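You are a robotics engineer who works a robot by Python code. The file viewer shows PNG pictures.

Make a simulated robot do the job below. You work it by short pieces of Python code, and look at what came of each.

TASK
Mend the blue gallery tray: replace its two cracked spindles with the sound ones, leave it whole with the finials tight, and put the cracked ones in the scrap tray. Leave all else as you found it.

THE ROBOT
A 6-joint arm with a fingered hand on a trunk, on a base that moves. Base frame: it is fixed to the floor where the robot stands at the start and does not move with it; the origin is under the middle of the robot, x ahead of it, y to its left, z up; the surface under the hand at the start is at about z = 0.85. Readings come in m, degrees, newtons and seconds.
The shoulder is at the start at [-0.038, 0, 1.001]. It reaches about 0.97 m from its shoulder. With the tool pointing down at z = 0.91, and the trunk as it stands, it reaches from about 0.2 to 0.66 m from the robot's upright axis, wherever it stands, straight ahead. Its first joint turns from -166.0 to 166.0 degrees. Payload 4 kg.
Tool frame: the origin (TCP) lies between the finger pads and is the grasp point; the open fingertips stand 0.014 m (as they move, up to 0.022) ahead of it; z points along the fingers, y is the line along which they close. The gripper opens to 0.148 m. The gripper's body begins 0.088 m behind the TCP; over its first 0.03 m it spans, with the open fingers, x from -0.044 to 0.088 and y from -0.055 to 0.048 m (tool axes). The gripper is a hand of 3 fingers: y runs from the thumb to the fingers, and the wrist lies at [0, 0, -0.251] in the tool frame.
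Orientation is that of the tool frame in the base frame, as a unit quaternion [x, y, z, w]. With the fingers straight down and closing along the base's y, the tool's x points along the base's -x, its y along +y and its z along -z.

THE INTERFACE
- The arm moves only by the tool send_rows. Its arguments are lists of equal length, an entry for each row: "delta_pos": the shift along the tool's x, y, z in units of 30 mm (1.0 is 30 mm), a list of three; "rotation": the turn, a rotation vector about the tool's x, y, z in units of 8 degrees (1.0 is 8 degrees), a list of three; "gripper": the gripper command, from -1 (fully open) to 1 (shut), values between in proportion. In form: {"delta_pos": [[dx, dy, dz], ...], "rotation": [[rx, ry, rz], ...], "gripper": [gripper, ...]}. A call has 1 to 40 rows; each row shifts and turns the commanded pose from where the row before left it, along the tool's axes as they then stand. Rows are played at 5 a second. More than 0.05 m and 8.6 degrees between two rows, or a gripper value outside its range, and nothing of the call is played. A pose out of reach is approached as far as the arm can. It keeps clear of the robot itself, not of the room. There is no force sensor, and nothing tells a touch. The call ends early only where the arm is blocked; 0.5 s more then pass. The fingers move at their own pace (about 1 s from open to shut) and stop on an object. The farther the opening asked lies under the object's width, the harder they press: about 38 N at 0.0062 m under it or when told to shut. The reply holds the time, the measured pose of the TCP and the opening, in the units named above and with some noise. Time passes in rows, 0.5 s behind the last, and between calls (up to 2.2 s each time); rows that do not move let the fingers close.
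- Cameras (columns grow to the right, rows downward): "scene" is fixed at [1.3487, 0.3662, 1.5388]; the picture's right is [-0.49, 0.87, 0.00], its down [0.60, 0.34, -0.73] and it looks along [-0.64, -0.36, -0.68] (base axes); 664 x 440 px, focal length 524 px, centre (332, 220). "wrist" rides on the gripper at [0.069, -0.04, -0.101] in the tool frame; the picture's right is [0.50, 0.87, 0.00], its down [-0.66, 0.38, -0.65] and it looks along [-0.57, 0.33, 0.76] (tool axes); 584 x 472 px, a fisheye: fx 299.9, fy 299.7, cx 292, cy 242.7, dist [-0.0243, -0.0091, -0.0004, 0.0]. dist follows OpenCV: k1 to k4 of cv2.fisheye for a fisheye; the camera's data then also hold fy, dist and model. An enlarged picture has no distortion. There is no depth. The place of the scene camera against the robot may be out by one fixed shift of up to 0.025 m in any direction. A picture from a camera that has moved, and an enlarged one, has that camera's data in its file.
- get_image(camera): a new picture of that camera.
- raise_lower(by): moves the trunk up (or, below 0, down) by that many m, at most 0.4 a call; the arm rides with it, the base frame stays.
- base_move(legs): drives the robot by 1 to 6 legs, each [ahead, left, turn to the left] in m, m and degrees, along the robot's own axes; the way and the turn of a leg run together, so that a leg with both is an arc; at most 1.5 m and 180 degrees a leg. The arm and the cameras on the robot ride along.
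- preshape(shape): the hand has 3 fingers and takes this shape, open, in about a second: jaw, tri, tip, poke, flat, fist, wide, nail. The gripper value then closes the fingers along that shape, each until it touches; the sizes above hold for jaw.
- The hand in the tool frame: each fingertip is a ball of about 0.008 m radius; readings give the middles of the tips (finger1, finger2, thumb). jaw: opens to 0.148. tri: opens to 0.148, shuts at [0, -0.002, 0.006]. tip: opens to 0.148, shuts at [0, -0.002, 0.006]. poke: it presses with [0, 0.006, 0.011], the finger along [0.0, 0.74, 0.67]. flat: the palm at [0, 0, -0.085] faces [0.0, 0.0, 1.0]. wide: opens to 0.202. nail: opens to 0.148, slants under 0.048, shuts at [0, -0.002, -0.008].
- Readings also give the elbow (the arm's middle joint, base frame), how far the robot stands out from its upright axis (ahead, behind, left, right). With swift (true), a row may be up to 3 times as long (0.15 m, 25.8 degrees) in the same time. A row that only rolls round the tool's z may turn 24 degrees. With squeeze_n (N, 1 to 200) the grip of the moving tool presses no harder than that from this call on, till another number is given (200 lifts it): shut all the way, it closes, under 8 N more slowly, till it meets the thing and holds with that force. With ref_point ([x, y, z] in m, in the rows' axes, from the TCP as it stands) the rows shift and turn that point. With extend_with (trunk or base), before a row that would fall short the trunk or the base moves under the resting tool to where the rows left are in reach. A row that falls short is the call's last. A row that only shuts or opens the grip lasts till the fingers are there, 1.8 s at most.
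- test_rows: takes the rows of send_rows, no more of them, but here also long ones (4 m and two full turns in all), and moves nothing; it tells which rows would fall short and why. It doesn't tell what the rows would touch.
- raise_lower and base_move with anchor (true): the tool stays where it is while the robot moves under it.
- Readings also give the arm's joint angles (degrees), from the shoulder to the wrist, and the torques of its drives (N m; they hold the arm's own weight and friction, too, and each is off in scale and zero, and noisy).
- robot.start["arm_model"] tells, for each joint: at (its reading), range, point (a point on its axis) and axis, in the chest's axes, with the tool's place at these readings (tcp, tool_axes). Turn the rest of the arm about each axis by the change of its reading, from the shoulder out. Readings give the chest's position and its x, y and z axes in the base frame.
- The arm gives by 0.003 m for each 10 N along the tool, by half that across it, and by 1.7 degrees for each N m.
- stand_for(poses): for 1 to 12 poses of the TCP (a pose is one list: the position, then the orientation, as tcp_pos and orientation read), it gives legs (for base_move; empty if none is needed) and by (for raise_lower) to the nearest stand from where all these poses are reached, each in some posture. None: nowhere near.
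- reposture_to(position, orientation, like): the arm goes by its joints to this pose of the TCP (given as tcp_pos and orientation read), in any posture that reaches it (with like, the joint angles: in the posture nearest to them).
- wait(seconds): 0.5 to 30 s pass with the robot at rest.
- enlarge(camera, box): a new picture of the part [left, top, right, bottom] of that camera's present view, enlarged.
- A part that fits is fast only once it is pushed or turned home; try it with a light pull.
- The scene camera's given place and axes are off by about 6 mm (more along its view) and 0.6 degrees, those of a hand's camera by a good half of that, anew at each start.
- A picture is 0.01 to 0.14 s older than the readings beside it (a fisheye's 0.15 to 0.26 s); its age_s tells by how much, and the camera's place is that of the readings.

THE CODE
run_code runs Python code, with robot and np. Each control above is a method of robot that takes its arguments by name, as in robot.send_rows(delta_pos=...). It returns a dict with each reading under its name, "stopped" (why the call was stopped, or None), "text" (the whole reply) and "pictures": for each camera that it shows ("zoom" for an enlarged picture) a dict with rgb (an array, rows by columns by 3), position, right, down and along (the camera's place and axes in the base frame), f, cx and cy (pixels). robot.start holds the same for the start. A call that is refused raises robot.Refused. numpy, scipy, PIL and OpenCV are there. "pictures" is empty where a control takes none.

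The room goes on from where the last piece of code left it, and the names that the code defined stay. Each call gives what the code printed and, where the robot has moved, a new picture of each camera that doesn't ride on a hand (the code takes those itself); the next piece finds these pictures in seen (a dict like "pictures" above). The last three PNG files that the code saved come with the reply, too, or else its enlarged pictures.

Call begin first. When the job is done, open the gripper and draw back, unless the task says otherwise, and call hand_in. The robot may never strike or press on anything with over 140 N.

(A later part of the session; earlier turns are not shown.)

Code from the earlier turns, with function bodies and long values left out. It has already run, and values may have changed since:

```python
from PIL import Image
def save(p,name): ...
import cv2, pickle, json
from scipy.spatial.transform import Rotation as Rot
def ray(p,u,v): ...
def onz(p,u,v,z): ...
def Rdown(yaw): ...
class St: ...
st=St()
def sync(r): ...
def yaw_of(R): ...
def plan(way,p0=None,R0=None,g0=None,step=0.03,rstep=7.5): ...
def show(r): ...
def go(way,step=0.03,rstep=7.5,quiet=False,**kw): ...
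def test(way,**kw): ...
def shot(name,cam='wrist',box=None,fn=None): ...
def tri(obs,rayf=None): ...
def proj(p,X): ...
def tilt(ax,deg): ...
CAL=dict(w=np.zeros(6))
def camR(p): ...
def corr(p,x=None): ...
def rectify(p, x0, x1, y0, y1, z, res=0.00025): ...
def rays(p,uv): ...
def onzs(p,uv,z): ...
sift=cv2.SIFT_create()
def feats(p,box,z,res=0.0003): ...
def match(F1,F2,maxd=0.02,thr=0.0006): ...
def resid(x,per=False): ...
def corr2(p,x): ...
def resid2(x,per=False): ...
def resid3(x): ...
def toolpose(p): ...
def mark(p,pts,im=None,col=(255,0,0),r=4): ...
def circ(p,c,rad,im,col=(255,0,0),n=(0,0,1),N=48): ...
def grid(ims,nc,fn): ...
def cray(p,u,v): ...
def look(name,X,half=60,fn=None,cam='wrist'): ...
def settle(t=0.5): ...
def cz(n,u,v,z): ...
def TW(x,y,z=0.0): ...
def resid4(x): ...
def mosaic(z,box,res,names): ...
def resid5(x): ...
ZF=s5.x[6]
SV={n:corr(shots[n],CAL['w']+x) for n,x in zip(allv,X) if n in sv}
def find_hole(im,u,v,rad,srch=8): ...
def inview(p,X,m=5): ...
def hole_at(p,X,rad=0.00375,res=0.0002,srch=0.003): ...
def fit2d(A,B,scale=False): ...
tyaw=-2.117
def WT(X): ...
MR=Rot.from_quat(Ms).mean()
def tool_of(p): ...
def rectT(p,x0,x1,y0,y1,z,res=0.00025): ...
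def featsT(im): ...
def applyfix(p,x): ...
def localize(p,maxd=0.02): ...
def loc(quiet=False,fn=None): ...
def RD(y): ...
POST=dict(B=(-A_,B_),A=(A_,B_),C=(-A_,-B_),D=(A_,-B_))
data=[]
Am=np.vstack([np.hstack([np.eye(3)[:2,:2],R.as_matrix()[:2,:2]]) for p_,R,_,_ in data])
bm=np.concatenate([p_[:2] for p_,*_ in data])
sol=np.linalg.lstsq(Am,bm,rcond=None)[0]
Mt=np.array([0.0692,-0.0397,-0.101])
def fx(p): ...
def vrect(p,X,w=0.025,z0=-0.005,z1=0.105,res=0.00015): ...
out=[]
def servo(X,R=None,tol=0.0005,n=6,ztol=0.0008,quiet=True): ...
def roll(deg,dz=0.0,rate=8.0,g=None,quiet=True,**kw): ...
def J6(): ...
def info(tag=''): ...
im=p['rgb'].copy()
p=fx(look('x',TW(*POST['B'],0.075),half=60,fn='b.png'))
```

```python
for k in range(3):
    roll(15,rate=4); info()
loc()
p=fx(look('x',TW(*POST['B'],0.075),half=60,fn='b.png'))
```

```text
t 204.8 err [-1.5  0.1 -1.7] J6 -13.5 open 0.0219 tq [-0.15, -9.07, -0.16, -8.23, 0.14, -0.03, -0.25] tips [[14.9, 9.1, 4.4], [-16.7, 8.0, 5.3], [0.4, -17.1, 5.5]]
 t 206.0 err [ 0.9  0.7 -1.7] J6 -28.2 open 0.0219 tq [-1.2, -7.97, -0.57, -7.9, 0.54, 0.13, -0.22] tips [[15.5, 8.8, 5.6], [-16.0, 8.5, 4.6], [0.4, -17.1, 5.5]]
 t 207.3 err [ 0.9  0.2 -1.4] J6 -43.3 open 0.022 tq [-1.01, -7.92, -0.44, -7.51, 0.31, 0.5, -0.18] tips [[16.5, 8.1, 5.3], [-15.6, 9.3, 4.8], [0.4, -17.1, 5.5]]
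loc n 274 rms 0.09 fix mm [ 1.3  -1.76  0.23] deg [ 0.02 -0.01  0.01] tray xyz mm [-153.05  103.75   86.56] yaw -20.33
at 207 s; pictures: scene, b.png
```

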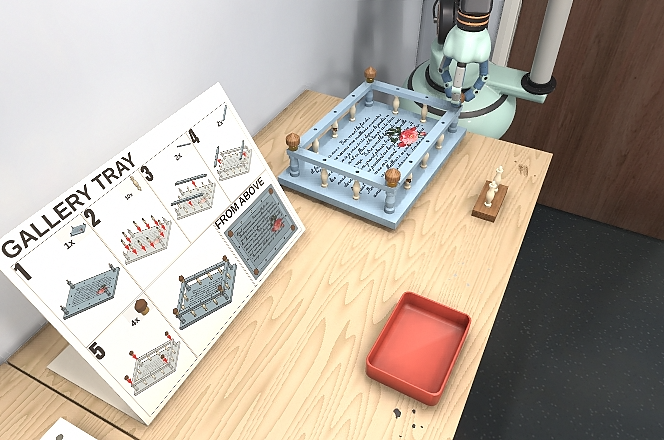

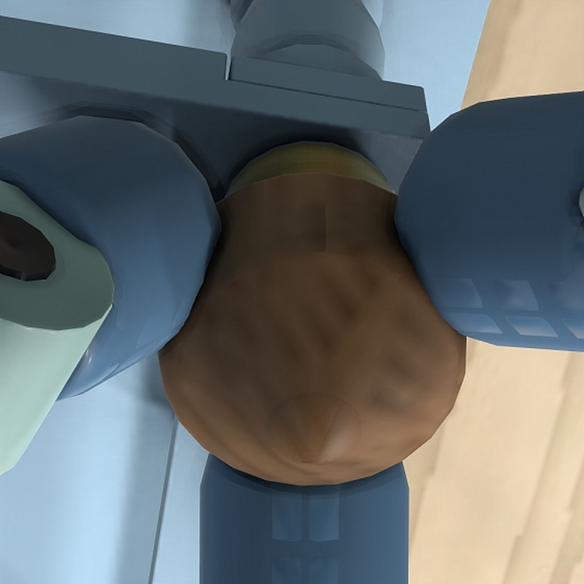

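```python
roll(115,dz=0.0005); info()
go([(None,None,0.4)],quiet=True)
roll(-200,rate=20); info()
go([(None,None,1)],squeeze_n=20,quiet=True); info()
roll(200,dz=0.0008); info()
go([(None,None,0.4)],quiet=True)
roll(-160,rate=20); settle(); loc()
def fin_view(post,dz=0.0,fn=None):
    p=fx(look('x',TW(*POST[post],0.075),half=60)); im=p['rgb'].copy()
    for z,rad in ((0.0615,0.0088),(0.077,0.0133),(0.086,0.0133),(0.098,0.0005)): circ(p,TW(*POST[post],z+dz),rad,im)
    if fn: Image.fromarray(im).save(fn)
    return im
fin_view('B',0,'a.png')
shot('s',cam='scene',box=[420,75,500,128],fn='b.png')
```

```text
t 211.0 err [-0.9  0.4 -0.6] J6 -158.9 open 0.0218 tq [0.75, -7.97, -0.47, -7.7, -0.65, -0.11, -0.16] tips [[16.8, 8.8, 5.4], [-15.6, 9.3, 4.8], [0.4, -17.1, 5.5]]
 t 215.1 err [-1.4  0.5 -1.3] J6 41.6 open 0.0457 tq [-0.24, -6.91, -0.62, -6.24, 0.15, -0.11, -0.18] tips [[26.6, 14.6, 6.1], [-27.3, 14.7, 6.0], [0.2, -29.5, 5.8]]
 t 216.6 err [-1.6  0.4 -1.7] J6 41.2 open 0.0237 tq [-0.4, -6.65, -0.49, -6.48, 0.06, -0.19, -0.02] tips [[16.0, 9.1, 4.6], [-15.4, 9.2, 6.0], [0.4, -19.2, 5.0]]
 t 222.1 err [-2.3 -1.1 -1.3] J6 -159.2 open 0.0231 tq [0.47, -7.33, -0.36, -8.18, -0.58, -0.9, -0.18] tips [[15.2, 10.6, 5.0], [-15.0, 9.2, 6.5], [0.3, -18.2, 5.3]]
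loc n 629 rms 0.09 fix mm [ 2.97 -1.49  0.66] deg [-0.02  0.01 -0.19] tray xyz mm [-152.7   104.41   86.78] yaw -65.27
at 226 s; pictures: scene, a.png, b.png
```

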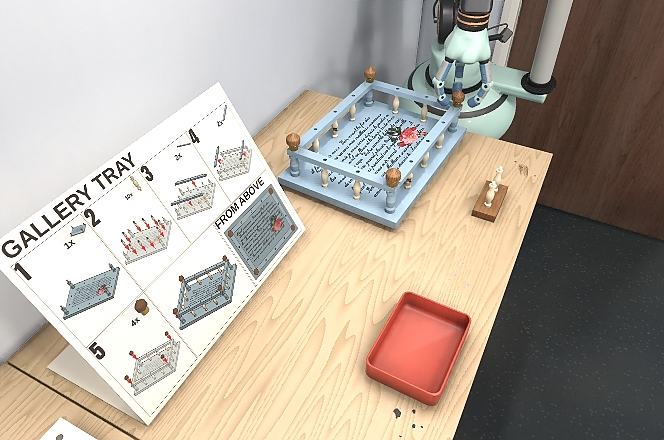

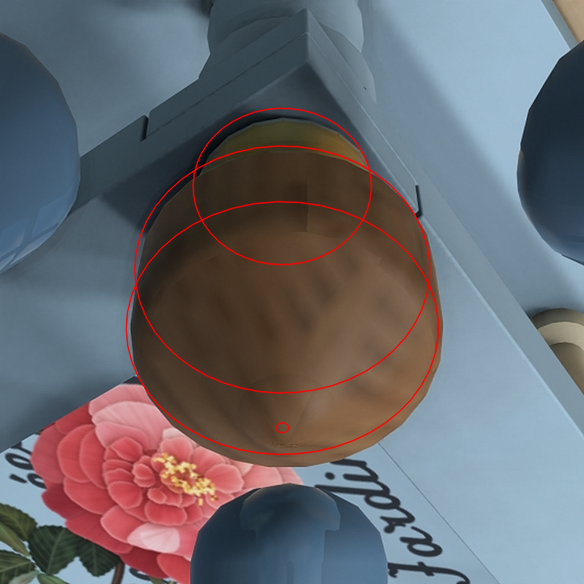

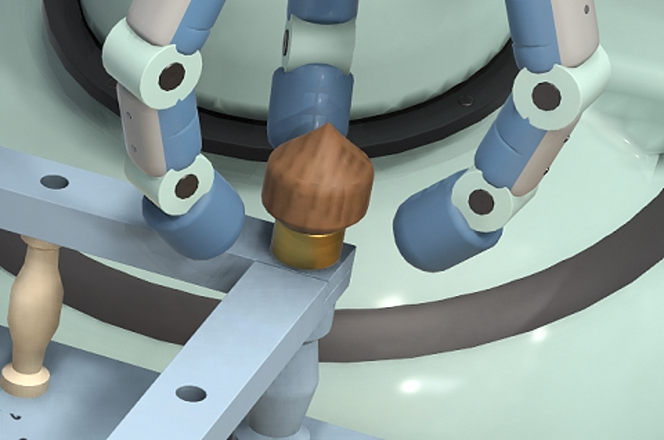

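```python
turns=dict(A=0,B=360,C=0,D=0)
FBOX=[232,130,352,250]
def stroke(post,deg=318,pitch=0.001,sq=15):
    go([(None,None,0.45)],quiet=True)
    roll(-(159-J6()),rate=20)
    go([(None,None,1)],squeeze_n=sq,quiet=True); settle(0.5)
    roll(deg,dz=pitch*deg/360); turns[post]+=deg
def pulltest(h=0.004):
    "weak grip, lift a little; returns how far the finial slid in the picture (px)"
    go([(None,None,1)]*3,squeeze_n=2.5,quiet=True); settle(0.5)
    a=shot('pa',box=FBOX); z0=st.last['tcp_pos'][2]
    go([(st.p+[0,0,h],None,None,0.001)],quiet=True); settle(0.5); b=shot('pb',box=FBOX); info('pull')
    ga=cv2.cvtColor(a['rgb'],cv2.COLOR_RGB2LAB)[...,2]; gb=cv2.cvtColor(b['rgb'],cv2.COLOR_RGB2LAB)[...,2]
    return a['rgb'],b['rgb']
stroke('B'); stroke('B'); info()
a,b=pulltest(); grid([a,b],2,'a.png'); print(turns)
```

```text
t 253.9 err [-1.  -0.3 -4.4] J6 -158.8 open 0.0224 tq [-0.76, -7.24, -0.51, -6.55, 0.16, -0.27, -0.13] tips [[14.8, 9.0, 5.0], [-16.5, 9.9, 6.3], [0.0, -17.6, 4.8]]
pull t 257.0 err [-1.   0.8 -4.8] J6 -158.6 open 0.0218 tq [-0.57, -7.19, -0.34, -6.98, 0.03, -0.05, -0.17] tips [[16.9, 9.4, 6.4], [-17.8, 9.7, 6.0], [0.1, -18.8, 6.0]]
{'A': 0, 'B': 996, 'C': 0, 'D': 0}
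at 257 s; pictures: scene, a.png
```

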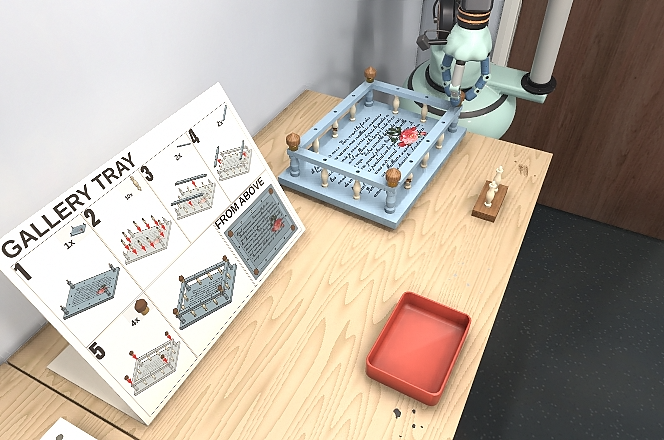

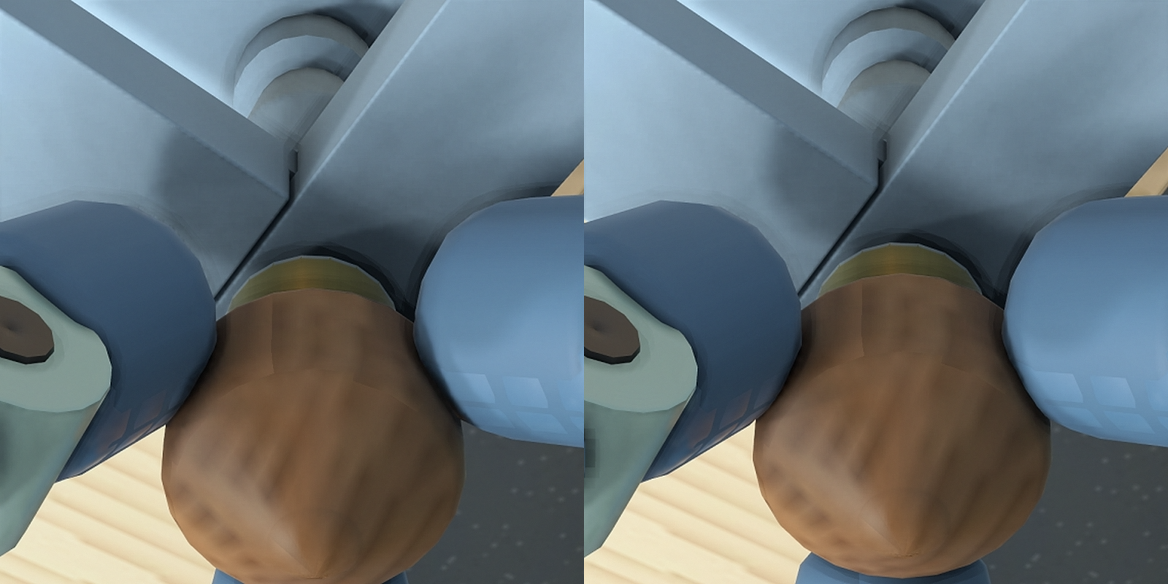

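```python
st.p[2]-=0.003
def slid(a,b):
    t=cv2.cvtColor(a,cv2.COLOR_RGB2LAB)[...,2].astype(np.float32); s_=cv2.cvtColor(b,cv2.COLOR_RGB2LAB)[...,2].astype(np.float32)
    m=cv2.matchTemplate(s_[160:400,200:430],t[220:350,230:400],cv2.TM_CCOEFF_NORMED); _,mx,_,l=cv2.minMaxLoc(m)
    return l[0]-30,l[1]-60,round(mx,2)
print(slid(a,b))
def stroke(post,deg=318,sq=15):
    go([(None,None,0.45)],quiet=True)
    z=ZF+0.0872+0.001*turns[post]/360+0.0004
    go([([st.p[0],st.p[1],z],None,None,0.004)],quiet=True)
    roll(-(159-J6()),rate=20)
    go([(None,None,1)],squeeze_n=sq,quiet=True); settle(0.5)
    roll(deg); turns[post]+=deg
for k in range(3):
    stroke('B'); a,b=pulltest(); s_=slid(a,b); print(turns,s_)
    if s_[1]>-5: break
grid([a,b],2,'a.png')
shot('s',cam='scene',box=[420,75,500,128],fn='b.png')
```

```text
(5, -13, 1.0)
pull t 275.4 err [-0.9  1.  -1.7] J6 -158.9 open 0.0217 tq [-0.5, -6.99, -0.65, -6.78, 0.05, -0.3, -0.17] tips [[15.9, 8.8, 6.4], [-17.8, 9.9, 5.8], [0.1, -19.0, 5.6]]
{'A': 0, 'B': 1314, 'C': 0, 'D': 0} (3, -4, 0.97)
at 275 s; pictures: scene, a.png, b.png
```

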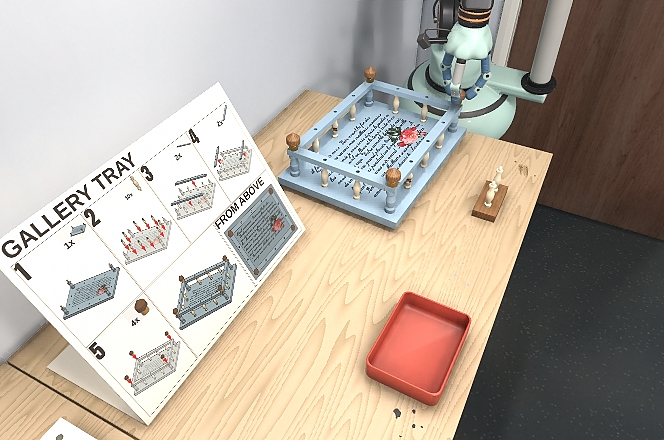

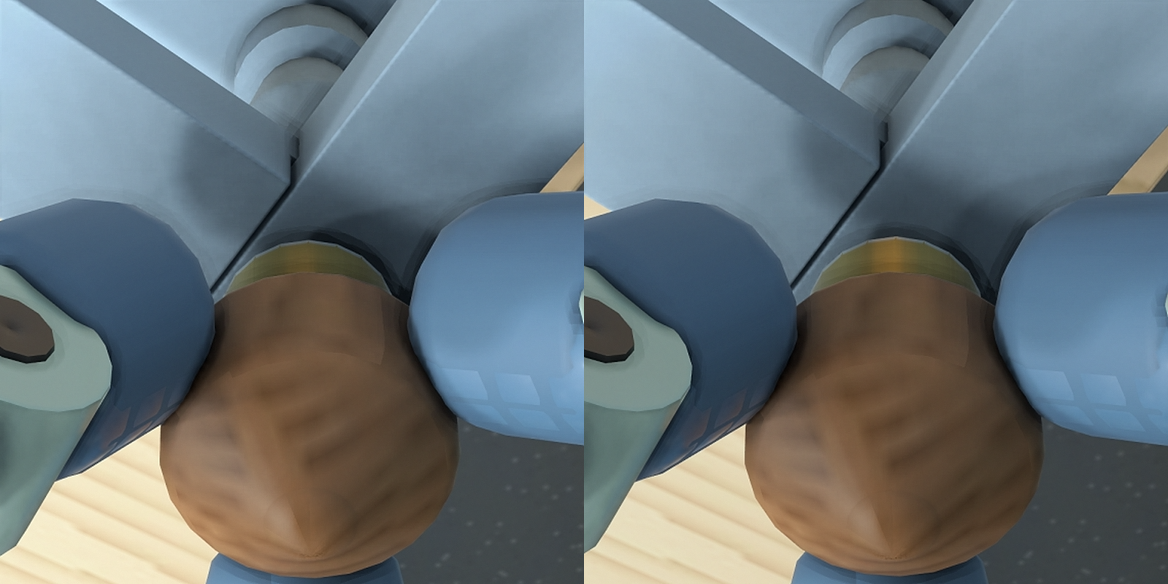

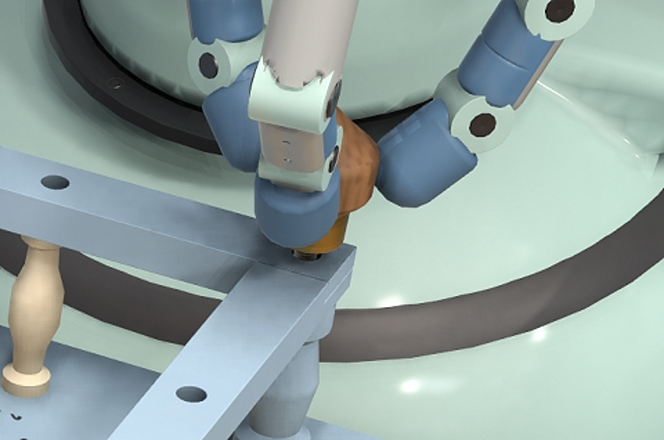

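```python
go([(None,None,1)]*2,squeeze_n=7,quiet=True)
go([(st.p+[0,0,0.006],None,None,0.0015)],quiet=True); settle(); info()
a=shot('pa',box=FBOX)['rgb']
go([(st.p+[0,0,0.012],None,None,0.003)],quiet=True); settle(); info()
b=shot('pb',box=FBOX)['rgb']
roll(-160,rate=12); settle(); loc()
c=shot('pc',box=FBOX)['rgb']
grid([a,b,c],3,'a.png')
shot('s',cam='scene',box=[420,65,500,118],fn='b.png')
```

```text
t 277.5 err [-2.3  0.7 -0.5] J6 -158.9 open 0.0219 tq [-0.56, -6.61, -0.49, -6.38, 0.05, -0.03, -0.13] tips [[15.9, 8.8, 6.4], [-17.0, 9.5, 5.2], [0.1, -19.0, 5.6]]
 t 279.1 err [-1.1 -0.  -0.7] J6 -159.0 open 0.0219 tq [-0.39, -6.03, -0.29, -6.53, 0.01, -0.02, -0.12] tips [[15.9, 8.8, 6.4], [-17.0, 9.5, 5.2], [0.1, -19.0, 5.6]]
loc n 565 rms 0.09 fix mm [ 1.82 -0.94  0.12] deg [ 0.04  0.01 -0.14] tray xyz mm [-152.34  104.03  111.61] yaw -64.35
at 283 s; pictures: scene, a.png, b.png
```

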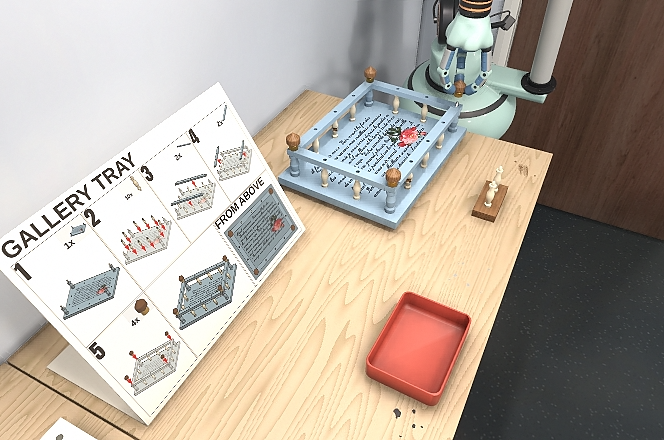

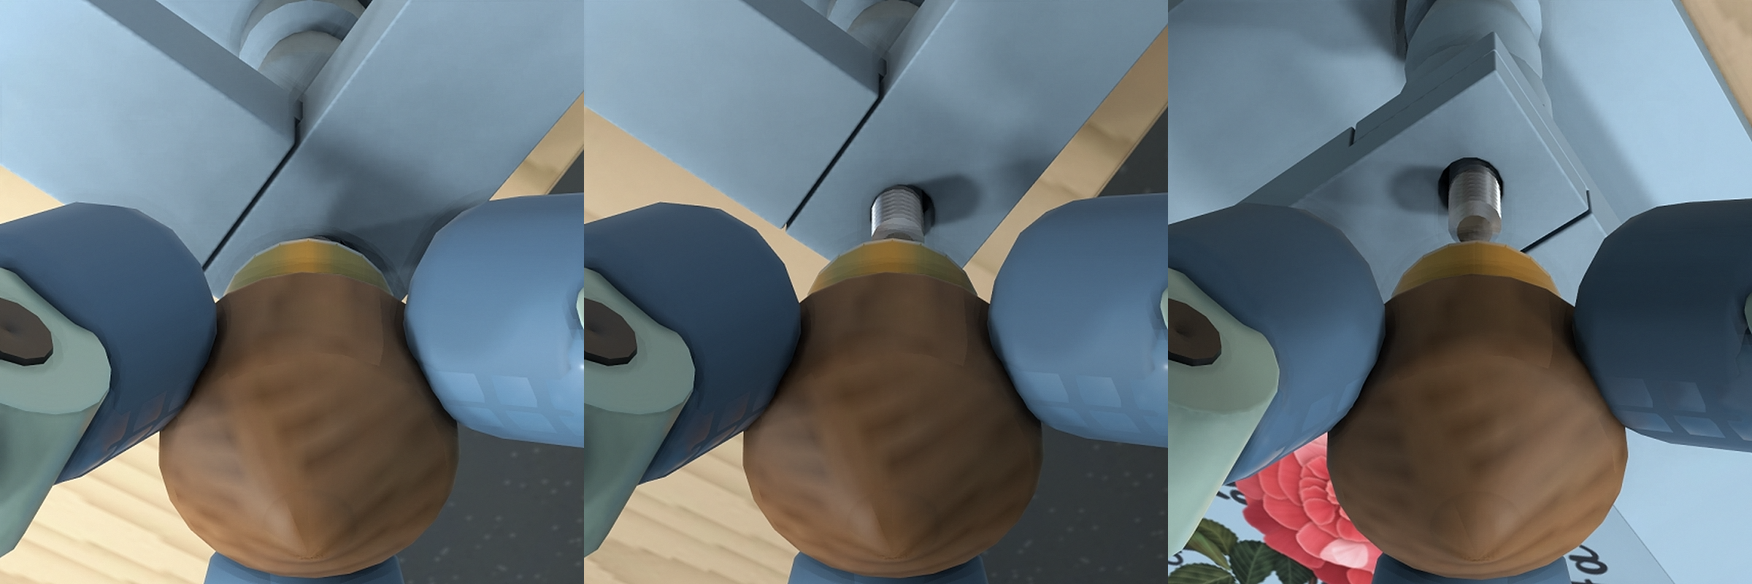

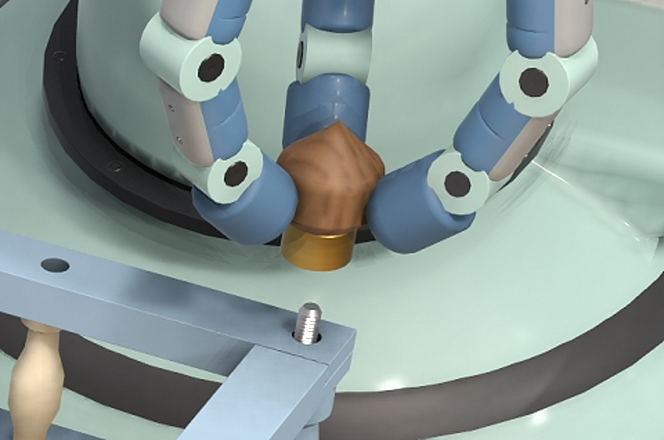

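```python
print('table z from base corners')
bx=(0.33,0.75,0.15,0.32); zs=[]
Ft={}
for n in ('v0','v1','v2','v9','v10'):
    im=rectify(SV[n],*bx,0.861,0.0005); g=cv2.createCLAHE(4,(8,8)).apply(cv2.cvtColor(im,cv2.COLOR_RGB2GRAY))
    k,d=sift.detectAndCompute(g,cv2.erode((im.sum(2)>0).astype(np.uint8),np.ones((11,11)))); pt=np.array([a.pt for a in k])-0.25
    Ft[n]=(np.stack([bx[1]-0.0005*(pt[:,1]+.5),bx[3]-0.0005*(pt[:,0]+.5),np.full(len(pt),0.861)],1),d)
for a in Ft:
    for b in Ft:
        if a<b:
            ij=match(Ft[a],Ft[b],maxd=0.008,thr=0.001)
            if ij is None: continue
            z=[tri([(SV[a],*proj(SV[a],Ft[a][0][i])[0]),(SV[b],*proj(SV[b],Ft[b][0][j])[0])])[0][2] for i,j in ij]
            print(a,b,len(z),np.median(z).round(4),np.std(z).round(4))
def handcam(p):
    "the picture's camera in the tool frame"
    q=dict(p); M=MR.as_matrix(); x=CAL['w']; M2=M@Rot.from_rotvec(x[:3]).as_matrix()
    q['position']=Mt+M@x[3:6]; q['right'],q['down'],q['along']=M2.T; return q
def fin_overlay(p,c=(0,0),zb=0.025,ax=(0,0)):
    q=handcam(p); im=p['rgb'].copy(); n=np.array([ax[0],ax[1],-1.0]); n/=np.linalg.norm(n); o=np.array([c[0],c[1],zb])
    for h,rad in ((0,0.0088),(0.0155,0.0133),(0.0245,0.0133),(0.0365,0.0005)): circ(q,o+n*h,rad,im,n=n)
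    return im
p=shot('pc',box=[232,150,352,270])
grid([fin_overlay(p,zb=z) for z in (0.025,0.027)],2,'a.png')
```

```text
table z from base corners
v0 v1 365 0.8516 0.001
v0 v2 149 0.8512 0.0005
v0 v10 89 0.8513 0.0003
v1 v2 296 0.8509 0.0007
v1 v9 17 0.8516 0.0002
v1 v10 129 0.8513 0.0006
v2 v9 168 0.8512 0.0004
v10 v2 88 0.8517 0.002
v10 v9 264 0.8511 0.0007
at 283 s; pictures: a.png
```

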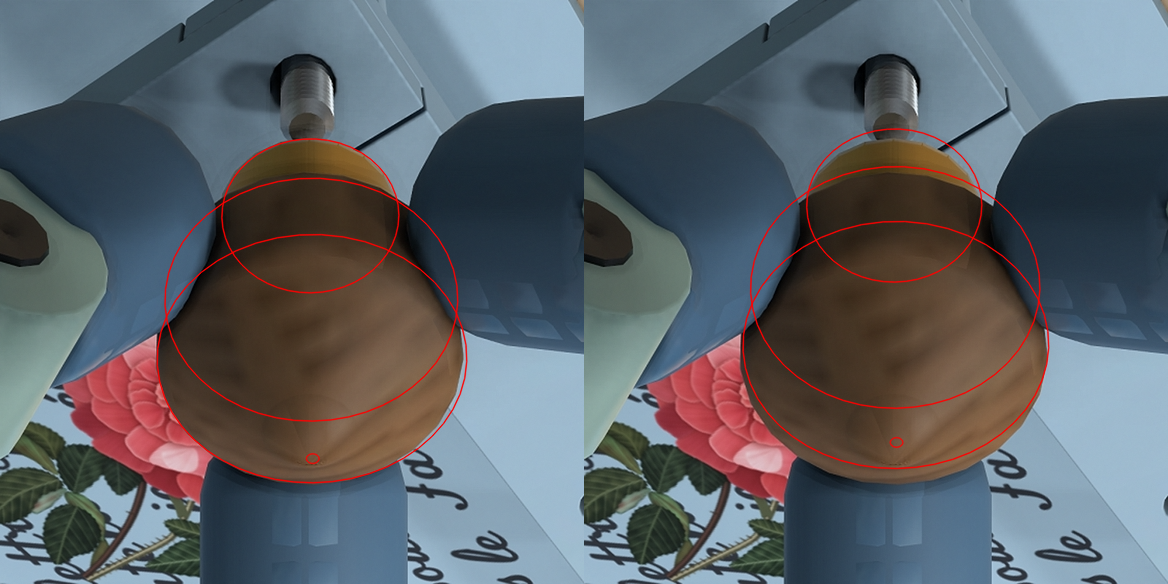

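```python
ZT=0.8512
SPOT=dict(B=((0.35,0.205),15),A=((0.35,0.27),-75),C=((0.415,0.205),-15),D=((0.415,0.27),-45))
def park_finial(post,zb=0.025):
    (x,y),yw=SPOT[post]
    go([([st.p[0],st.p[1],1.02],None,None,0.02),([x,y,1.02],Rdown(yw),None),([x,y,0.895],None,None,0.02)],quiet=True); settle()
    e=np.array(st.last['tcp_pos'])-st.p; print('offset',e*1000)
    go([([x,y,ZT+zb+0.005],None,None,0.005)],quiet=True)
    go([([x,y,ZT+zb+0.0003],None,None,0.0012)],squeeze_n=3,quiet=True); settle(); info('down')
    a=shot('pa',box=[232,150,352,270])
    return a
a=park_finial('B'); 
im=fin_overlay(a); circ(corr(a),[*tool_of(a)[0][:2],ZT],0.0088,im,(0,255,0))
Image.fromarray(im).save('a.png')
shot('s',cam='scene',box=[450,115,530,168],fn='b.png')
```

```text
offset [-1.4  0.  -1.8]
down t 290.3 err [-1.1  0.2 -1.9] J6 -61.8 open 0.0207 tq [-1.45, -9.27, -0.48, -4.75, 0.06, -0.04, -0.12] tips [[16.3, 9.2, 5.6], [-17.4, 8.5, 5.9], [0.1, -19.0, 5.6]]
at 290 s; pictures: scene, a.png, b.png
```

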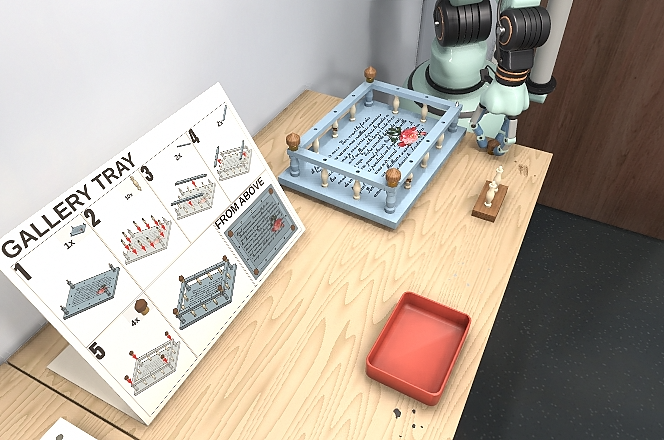

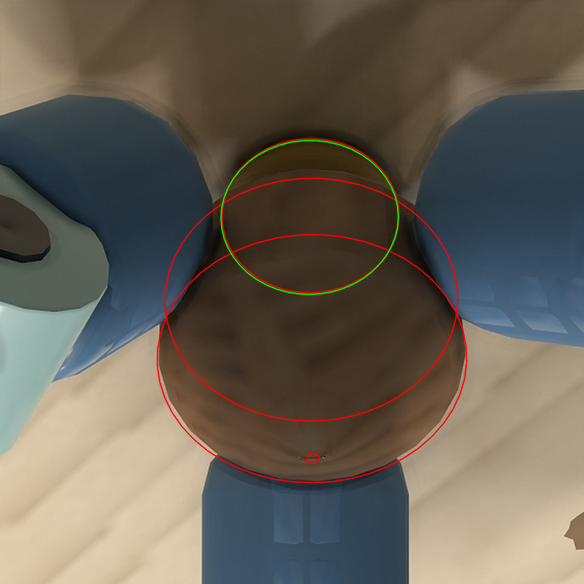

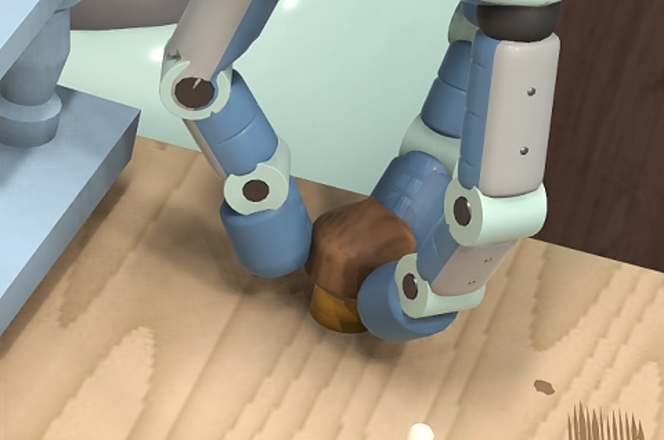

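```python
def release(g0,g1,n=4):
    go([(None,None,g) for g in np.linspace(g0,g1,n)],quiet=True)
go([(st.p+[0,0,-0.0007],None,None)],quiet=True); settle(); info()
a=shot('pa',box=[232,150,352,270])
release(0.66,0.45); settle()
b=shot('pb',box=[232,150,352,270])
go([(st.p+[0,0,0.03],None,None,0.008),([st.p[0],st.p[1],1.02],None,None)],quiet=True)
grid([fin_overlay(a),fin_overlay(b)],2,'a.png')
shot('s',cam='scene',box=[450,115,530,168],fn='b.png')
```

```text
t 291.3 err [-1.1  0.1 -1.4] J6 -61.8 open 0.0207 tq [-1.0, -9.39, -0.42, -4.98, 0.08, -0.08, -0.14] tips [[16.3, 9.2, 5.6], [-16.3, 10.2, 6.6], [0.1, -19.0, 5.6]]
at 296 s; pictures: scene, a.png, b.png
```

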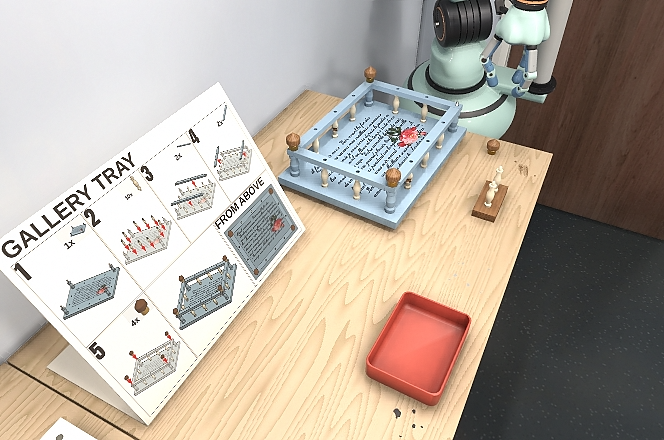

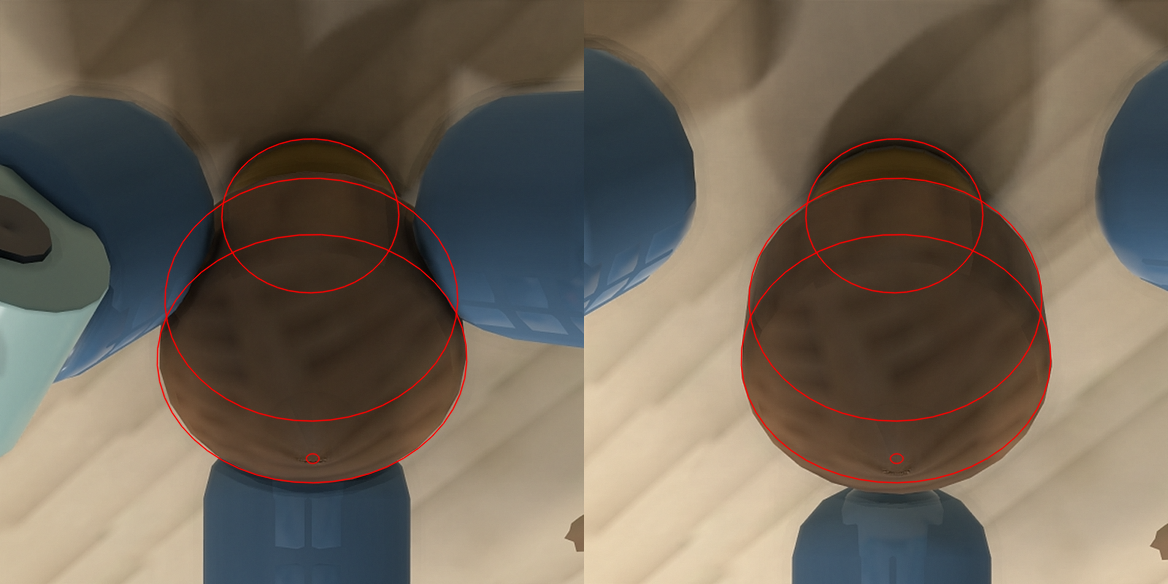

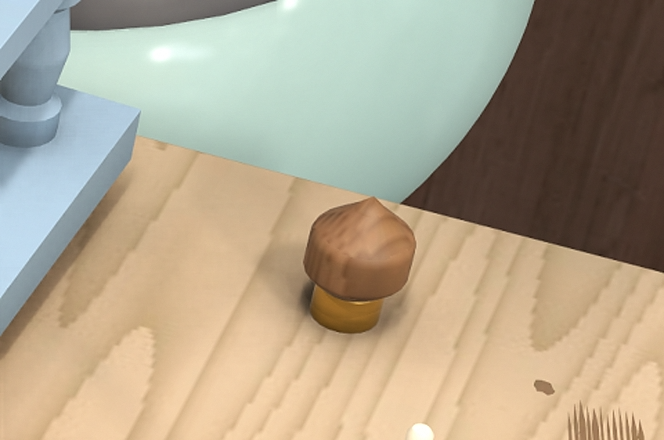

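```python
print('card foot',tri([(SV['v2'],222,432),(SV['v3'],216,414),(SV['v8'],498,98)]))
print('D',TW(*POST['D']),'A',TW(*POST['A']))
LY=dict(B=-65,C=-10,A=-176,D=-228)
def turn_to(yT,rate=15):
    "roll to a tray yaw, by the way that the wrist allows"
    cur=yaw_of(st.R)-tyaw; d=(yT-cur+180)%360-180
    c=[x for x in (d,d-360,d+360) if abs(J6()-x)<170]; d=min(c,key=abs)
    if abs(d)>0.01: roll(d,rate=rate)
def over(X,yT,g=None,z=1.02,step=0.03):
    "go over X at height z, roll to tray yaw yT"
    if st.p[2]<z-0.001: go([([st.p[0],st.p[1],z],None,None,0.02)],quiet=True)
    if abs(J6())>110: roll(np.sign(J6())*(abs(J6())-110),rate=15)
    go([([X[0],X[1],z],None,g,step)],quiet=True); turn_to(yT); go([(None,RD(yT),None)],quiet=True)
def unscrew(post):
    X=TW(*POST[post],0.0872)
    over(X,LY[post],0.35); settle(); loc()
    go([(X+[0,0,0.014]+(st.p-st.tp),None,None,0.01),(X+(st.p-st.tp),None,None,0.004)],quiet=True)
    servo(X,RD(LY[post])); z0=st.p[2]-(st.tp[2]-X[2])
    fin_view(post,0,'c.png')
    for k in range(6):
        go([(None,None,0.45)],quiet=True)
        go([([st.p[0],st.p[1],z0+0.001*turns[post]/360],None,None,0.004)],quiet=True)
        roll(-(159-J6()),rate=20)
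        go([(None,None,1)],squeeze_n=30 if k==0 else 15,quiet=True); settle(0.5)
        if k==0: roll(16,rate=3); info('break'); roll(302)
        else: roll(318)
        turns[post]+=318
        if k>=2:
            a,b=pulltest(); s_=slid(a,b); print(turns[post],s_); grid([a,b],2,'a.png')
            if s_[1]>-7: return True
unscrew('C')
shot('s',cam='scene',box=[330,50,410,103],fn='b.png')
```

```text
card foot (array([ 0.7624, -0.0237,  0.8446]), array([2.7524, 1.8966, 2.7188]))
D [ 0.6522 -0.1097  0.8791] A [0.66   0.0993 0.8791]
loc n 842 rms 0.09 fix mm [ 1.06 -0.22 -0.32] deg [ 0.06  0.03 -0.16] tray xyz mm [-153.86 -104.41  139.23] yaw -10.20
servo 1 left mm [-0.48 -0.01  0.04] deg [-0.21  0.09  0.19] fix [ 1.8 -0.5  0.1] -0.21
break t 312.2 err [-1.2  0.3 -2.8] J6 143.5 open 0.0211 tq [-0.12, -7.2, -0.63, -7.32, -0.08, -0.1, -0.13] tips [[14.0, 8.8, 5.2], [-16.1, 8.0, 4.6], [-0.1, -18.8, 5.0]]
pull t 355.2 err [-2.   0.2 -1.1] J6 -158.6 open 0.0211 tq [0.05, -7.02, -0.79, -6.43, 0.24, 0.37, -0.13] tips [[17.0, 10.5, 5.9], [-17.3, 11.1, 6.1], [0.1, -18.2, 6.8]]
954 (-1, -15, 0.99)
pull t 373.9 err [-1.9 -0.1 -1.1] J6 -158.6 open 0.023 tq [-0.03, -6.43, -0.41, -6.61, 0.16, -0.17, -0.09] tips [[15.5, 8.7, 7.3], [-17.5, 9.1, 6.1], [-0.1, -20.3, 6.9]]
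1272 (0, -1, 0.99)
at 374 s; pictures: scene, c.png, a.png, b.png
```

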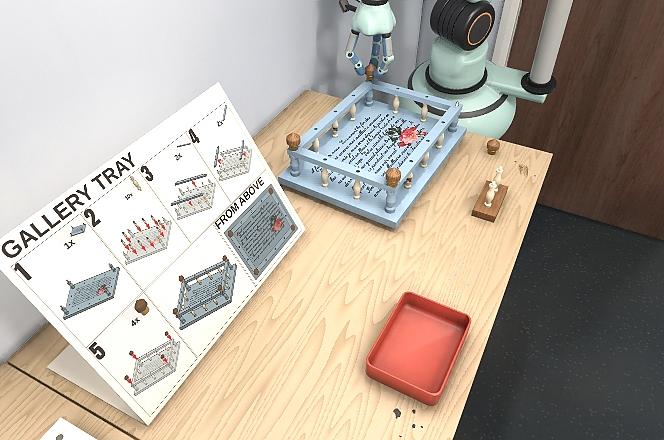

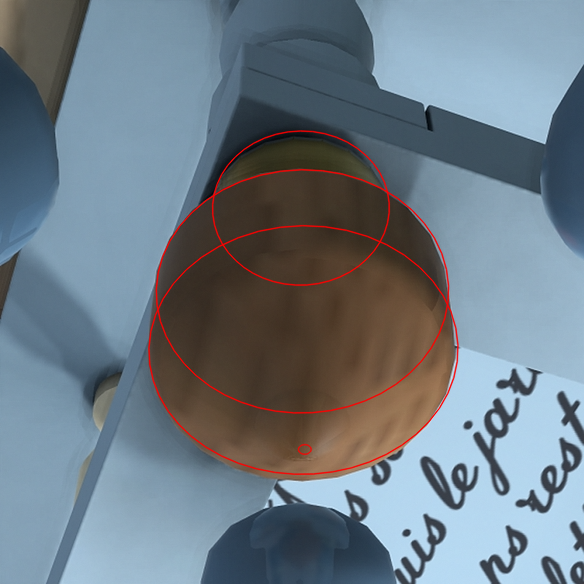

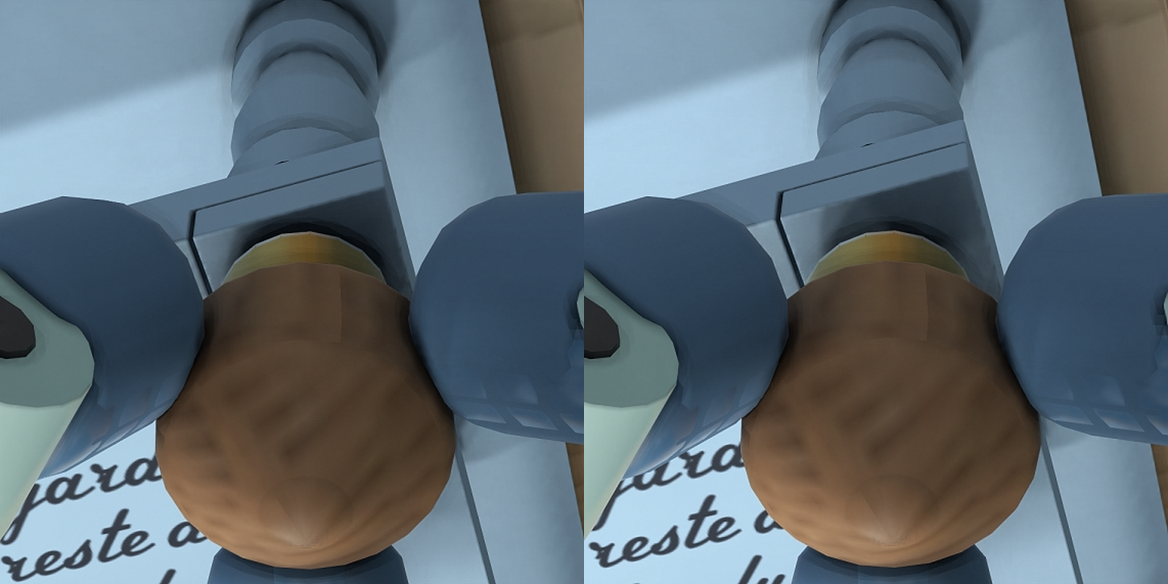

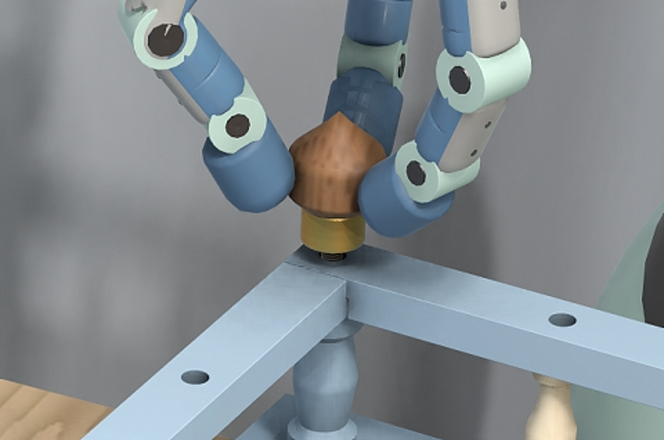

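```python
def fin_zb(p):
    lab=cv2.cvtColor(p['rgb'],cv2.COLOR_RGB2LAB).astype(float); b=cv2.GaussianBlur(lab[...,2],(0,0),1.5)[:,295:325].mean(1)
    v=300
    while b[v]>131 and v>0: v-=1
    q=handcam(p); h=q['position'][:2]/np.linalg.norm(q['position'][:2])
    zs=np.linspace(0.018,0.034,161); vv=proj(q,np.c_[np.tile(h*0.0088,(161,1)),zs])[:,1]
    return zs[np.argmin(abs(vv-v))],v
def take_off(post):
    go([(None,None,1)]*2,squeeze_n=7,quiet=True)
    go([(st.p+[0,0,0.006],None,None,0.0015),(st.p+[0,0,0.02],None,None,0.004)],quiet=True); settle(); info('off')
    roll(-100,rate=12); go([([st.p[0],st.p[1],1.02],None,None,0.02)],quiet=True)
    go([(TW(0,0,0.141),None,None)],quiet=True); turn_to(SPOT[post][1]-tyaw); settle(); loc()
    p=shot('pc',box=FBOX); zb,v=fin_zb(p); print('zb',zb,v)
    Image.fromarray(fin_overlay(p,zb=zb)).save('c.png'); return zb
def park(post,zb):
    park_finial(post,zb-0.0005)
    a=shot('pa',box=[232,150,352,270]); release(0.66,0.45); settle(); b=shot('pb',box=[232,150,352,270])
    go([(st.p+[0,0,0.03],None,None,0.008),([st.p[0],st.p[1],1.02],None,None)],quiet=True)
    grid([fin_overlay(a,zb=zb),fin_overlay(b,zb=zb)],2,'a.png')
    shot('s',cam='scene',box=[450,115,560,188],fn='b.png')
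zb=take_off('C')
if 0.022<zb<0.030: park('C',zb)
```

```text
off t 377.1 err [-2.2  0.9 -0.7] J6 -158.6 open 0.0229 tq [0.37, -5.8, -0.62, -6.51, -0.02, -0.08, -0.13] tips [[16.0, 9.2, 5.2], [-16.0, 9.8, 5.6], [0.0, -19.1, 5.2]]
loc n 666 rms 0.09 fix mm [ 3.12 -1.69 -0.27] deg [-0.   -0.01 -0.11] tray xyz mm [  2.35  -0.58 140.24] yaw -13.02
zb 0.0264 234
offset [-2.4  0.9 -2.6]
down t 390.1 err [-1.5 -0.9 -0.5] J6 -39.0 open 0.0231 tq [-1.14, -12.22, -0.95, -4.55, 0.08, -0.14, -0.09] tips [[16.0, 9.2, 5.2], [-17.6, 8.8, 6.5], [-0.2, -20.0, 6.2]]
at 394 s; pictures: scene, c.png, a.png, b.png
```

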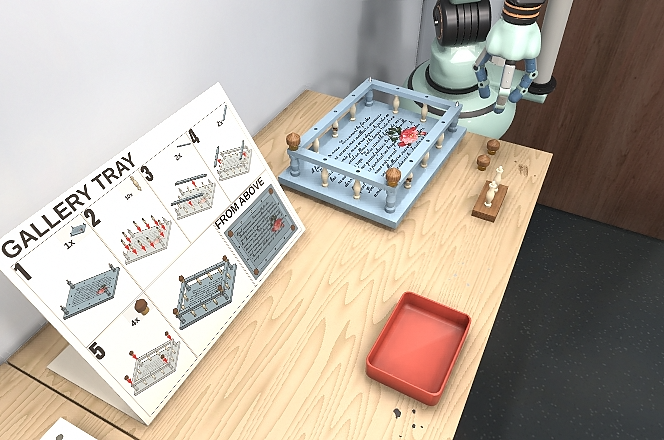

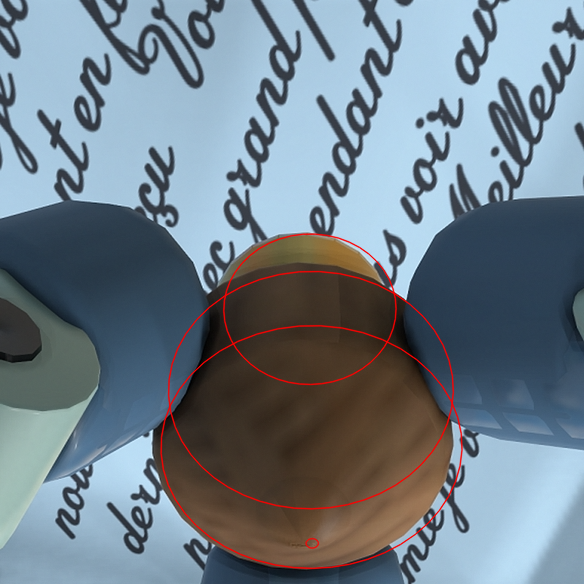

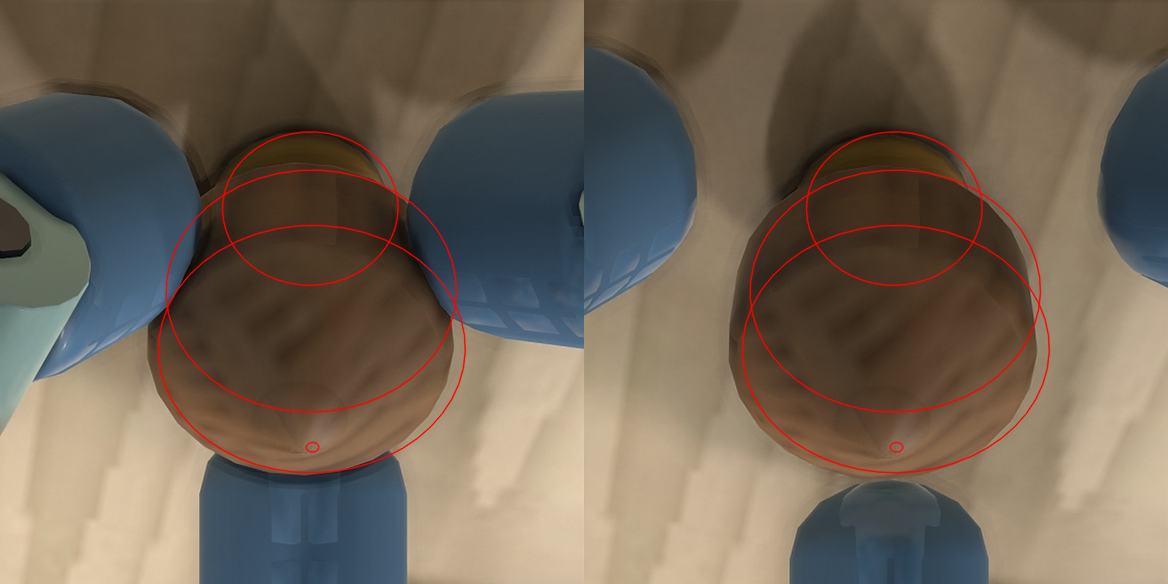

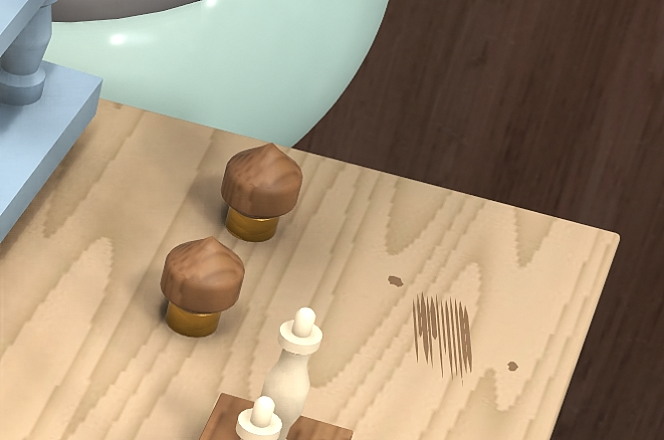

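```python
unscrew('A')
shot('s',cam='scene',box=[350,145,430,198],fn='b.png')
```

```text
loc n 744 rms 0.11 fix mm [ 2.6  -1.79  0.06] deg [-0.02 -0.09 -0.13] tray xyz mm [155.09 103.75 139.14] yaw -176.04
servo 0 left mm [ 0.06 -0.31 -0.27] deg [ 0.21 -0.21  0.04] fix [ 2.4 -2.3  0.7] -0.2
break t 408.7 err [-0.6  0.1 -2.3] J6 143.0 open 0.0218 tq [-0.38, -23.13, -0.63, -8.11, 0.14, -0.46, -0.13] tips [[14.2, 10.2, 4.7], [-16.4, 9.5, 6.7], [-0.1, -17.4, 4.6]]
pull t 451.1 err [-1.2  1.3 -2.8] J6 -158.7 open 0.022 tq [-0.9, -22.58, -0.37, -8.23, 0.04, -0.13, -0.11] tips [[16.9, 9.6, 4.6], [-16.3, 9.5, 5.8], [0.5, -19.0, 6.0]]
954 (5, -7, 0.99)
pull t 469.4 err [-2.5  0.5 -1.8] J6 -159.0 open 0.0217 tq [-0.68, -20.43, -0.74, -7.12, 0.03, -0.09, -0.1] tips [[16.3, 9.2, 6.1], [-17.2, 8.9, 5.4], [0.1, -19.4, 7.3]]
1272 (7, -1, 0.98)
at 469 s; pictures: scene, c.png, a.png, b.png
```

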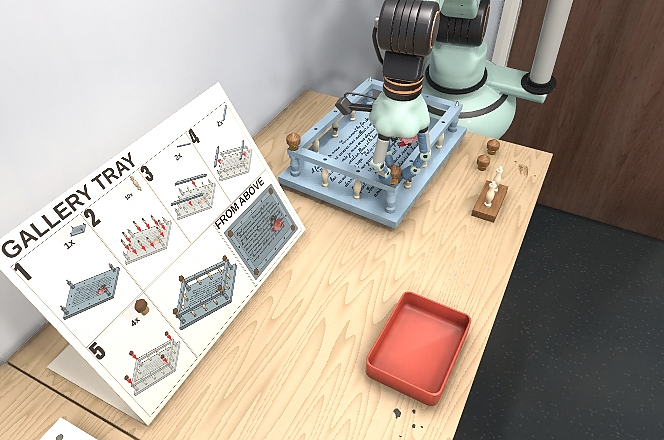

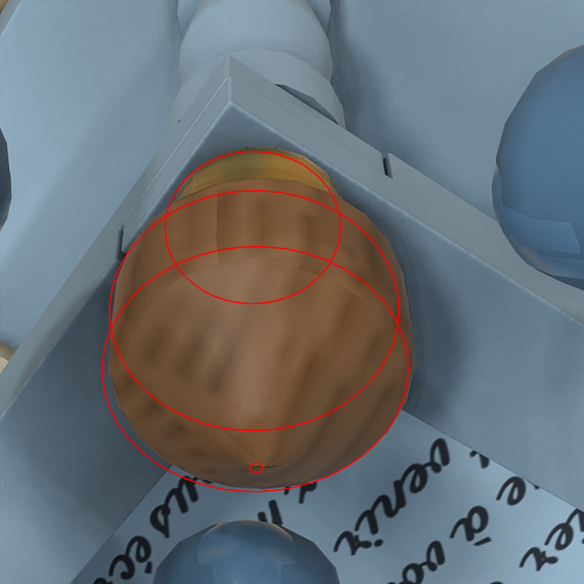

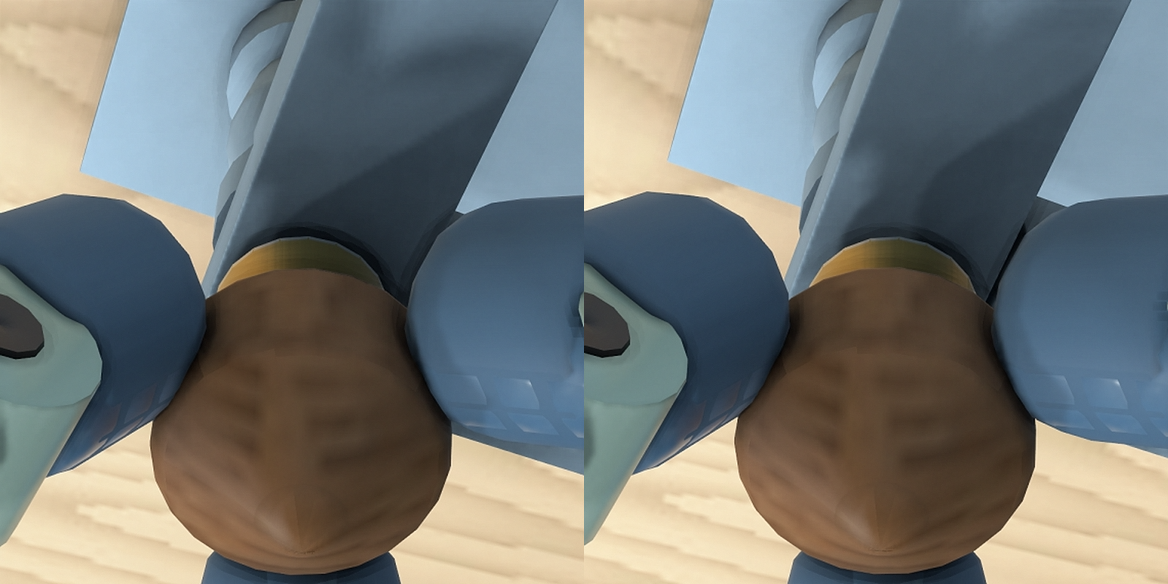

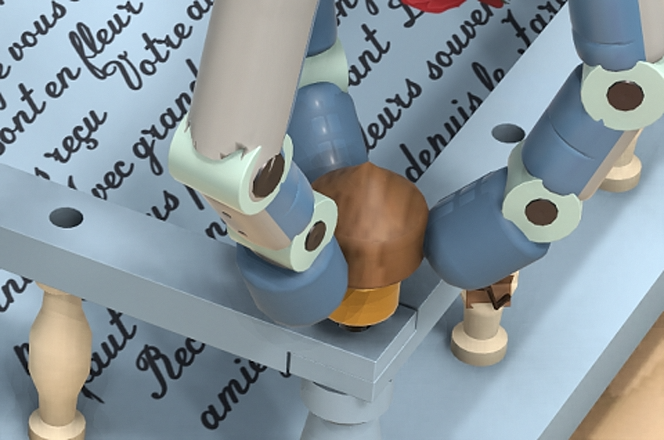

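```python
a,b=pulltest(0.003); s_=slid(a,b); print(s_)
if s_[1]>-4:
    zb=take_off('A')
    if 0.022<zb<0.030: park('A',zb)
```

```text
pull t 471.8 err [-2.3 -0.4 -3. ] J6 -159.0 open 0.0217 tq [-0.95, -20.91, -0.68, -7.04, 0.1, -0.13, -0.12] tips [[16.3, 9.2, 6.1], [-17.2, 8.9, 5.4], [0.1, -19.4, 7.3]]
(0, 0, 0.99)
off t 474.9 err [-2.3  0.1 -1.4] J6 -159.0 open 0.0206 tq [-0.94, -20.58, -0.38, -7.18, -0.01, -0.05, -0.1] tips [[16.3, 9.2, 6.1], [-17.3, 8.9, 6.4], [-0.2, -19.1, 6.4]]
loc n 684 rms 0.09 fix mm [ 2.53 -0.58 -0.08] deg [-0.01  0.   -0.18] tray xyz mm [  1.51  -0.59 139.59] yaw -72.97
zb 0.026000000000000002 236
offset [-1.3  1.5 -2. ]
down t 489.1 err [-2.2  1.  -1.5] J6 37.0 open 0.0217 tq [-1.55, -11.5, -0.73, -4.82, 0.01, -0.04, -0.13] tips [[16.3, 9.2, 6.1], [-17.3, 10.0, 5.6], [-0.2, -19.1, 6.4]]
at 493 s; pictures: scene, c.png, a.png, b.png
```

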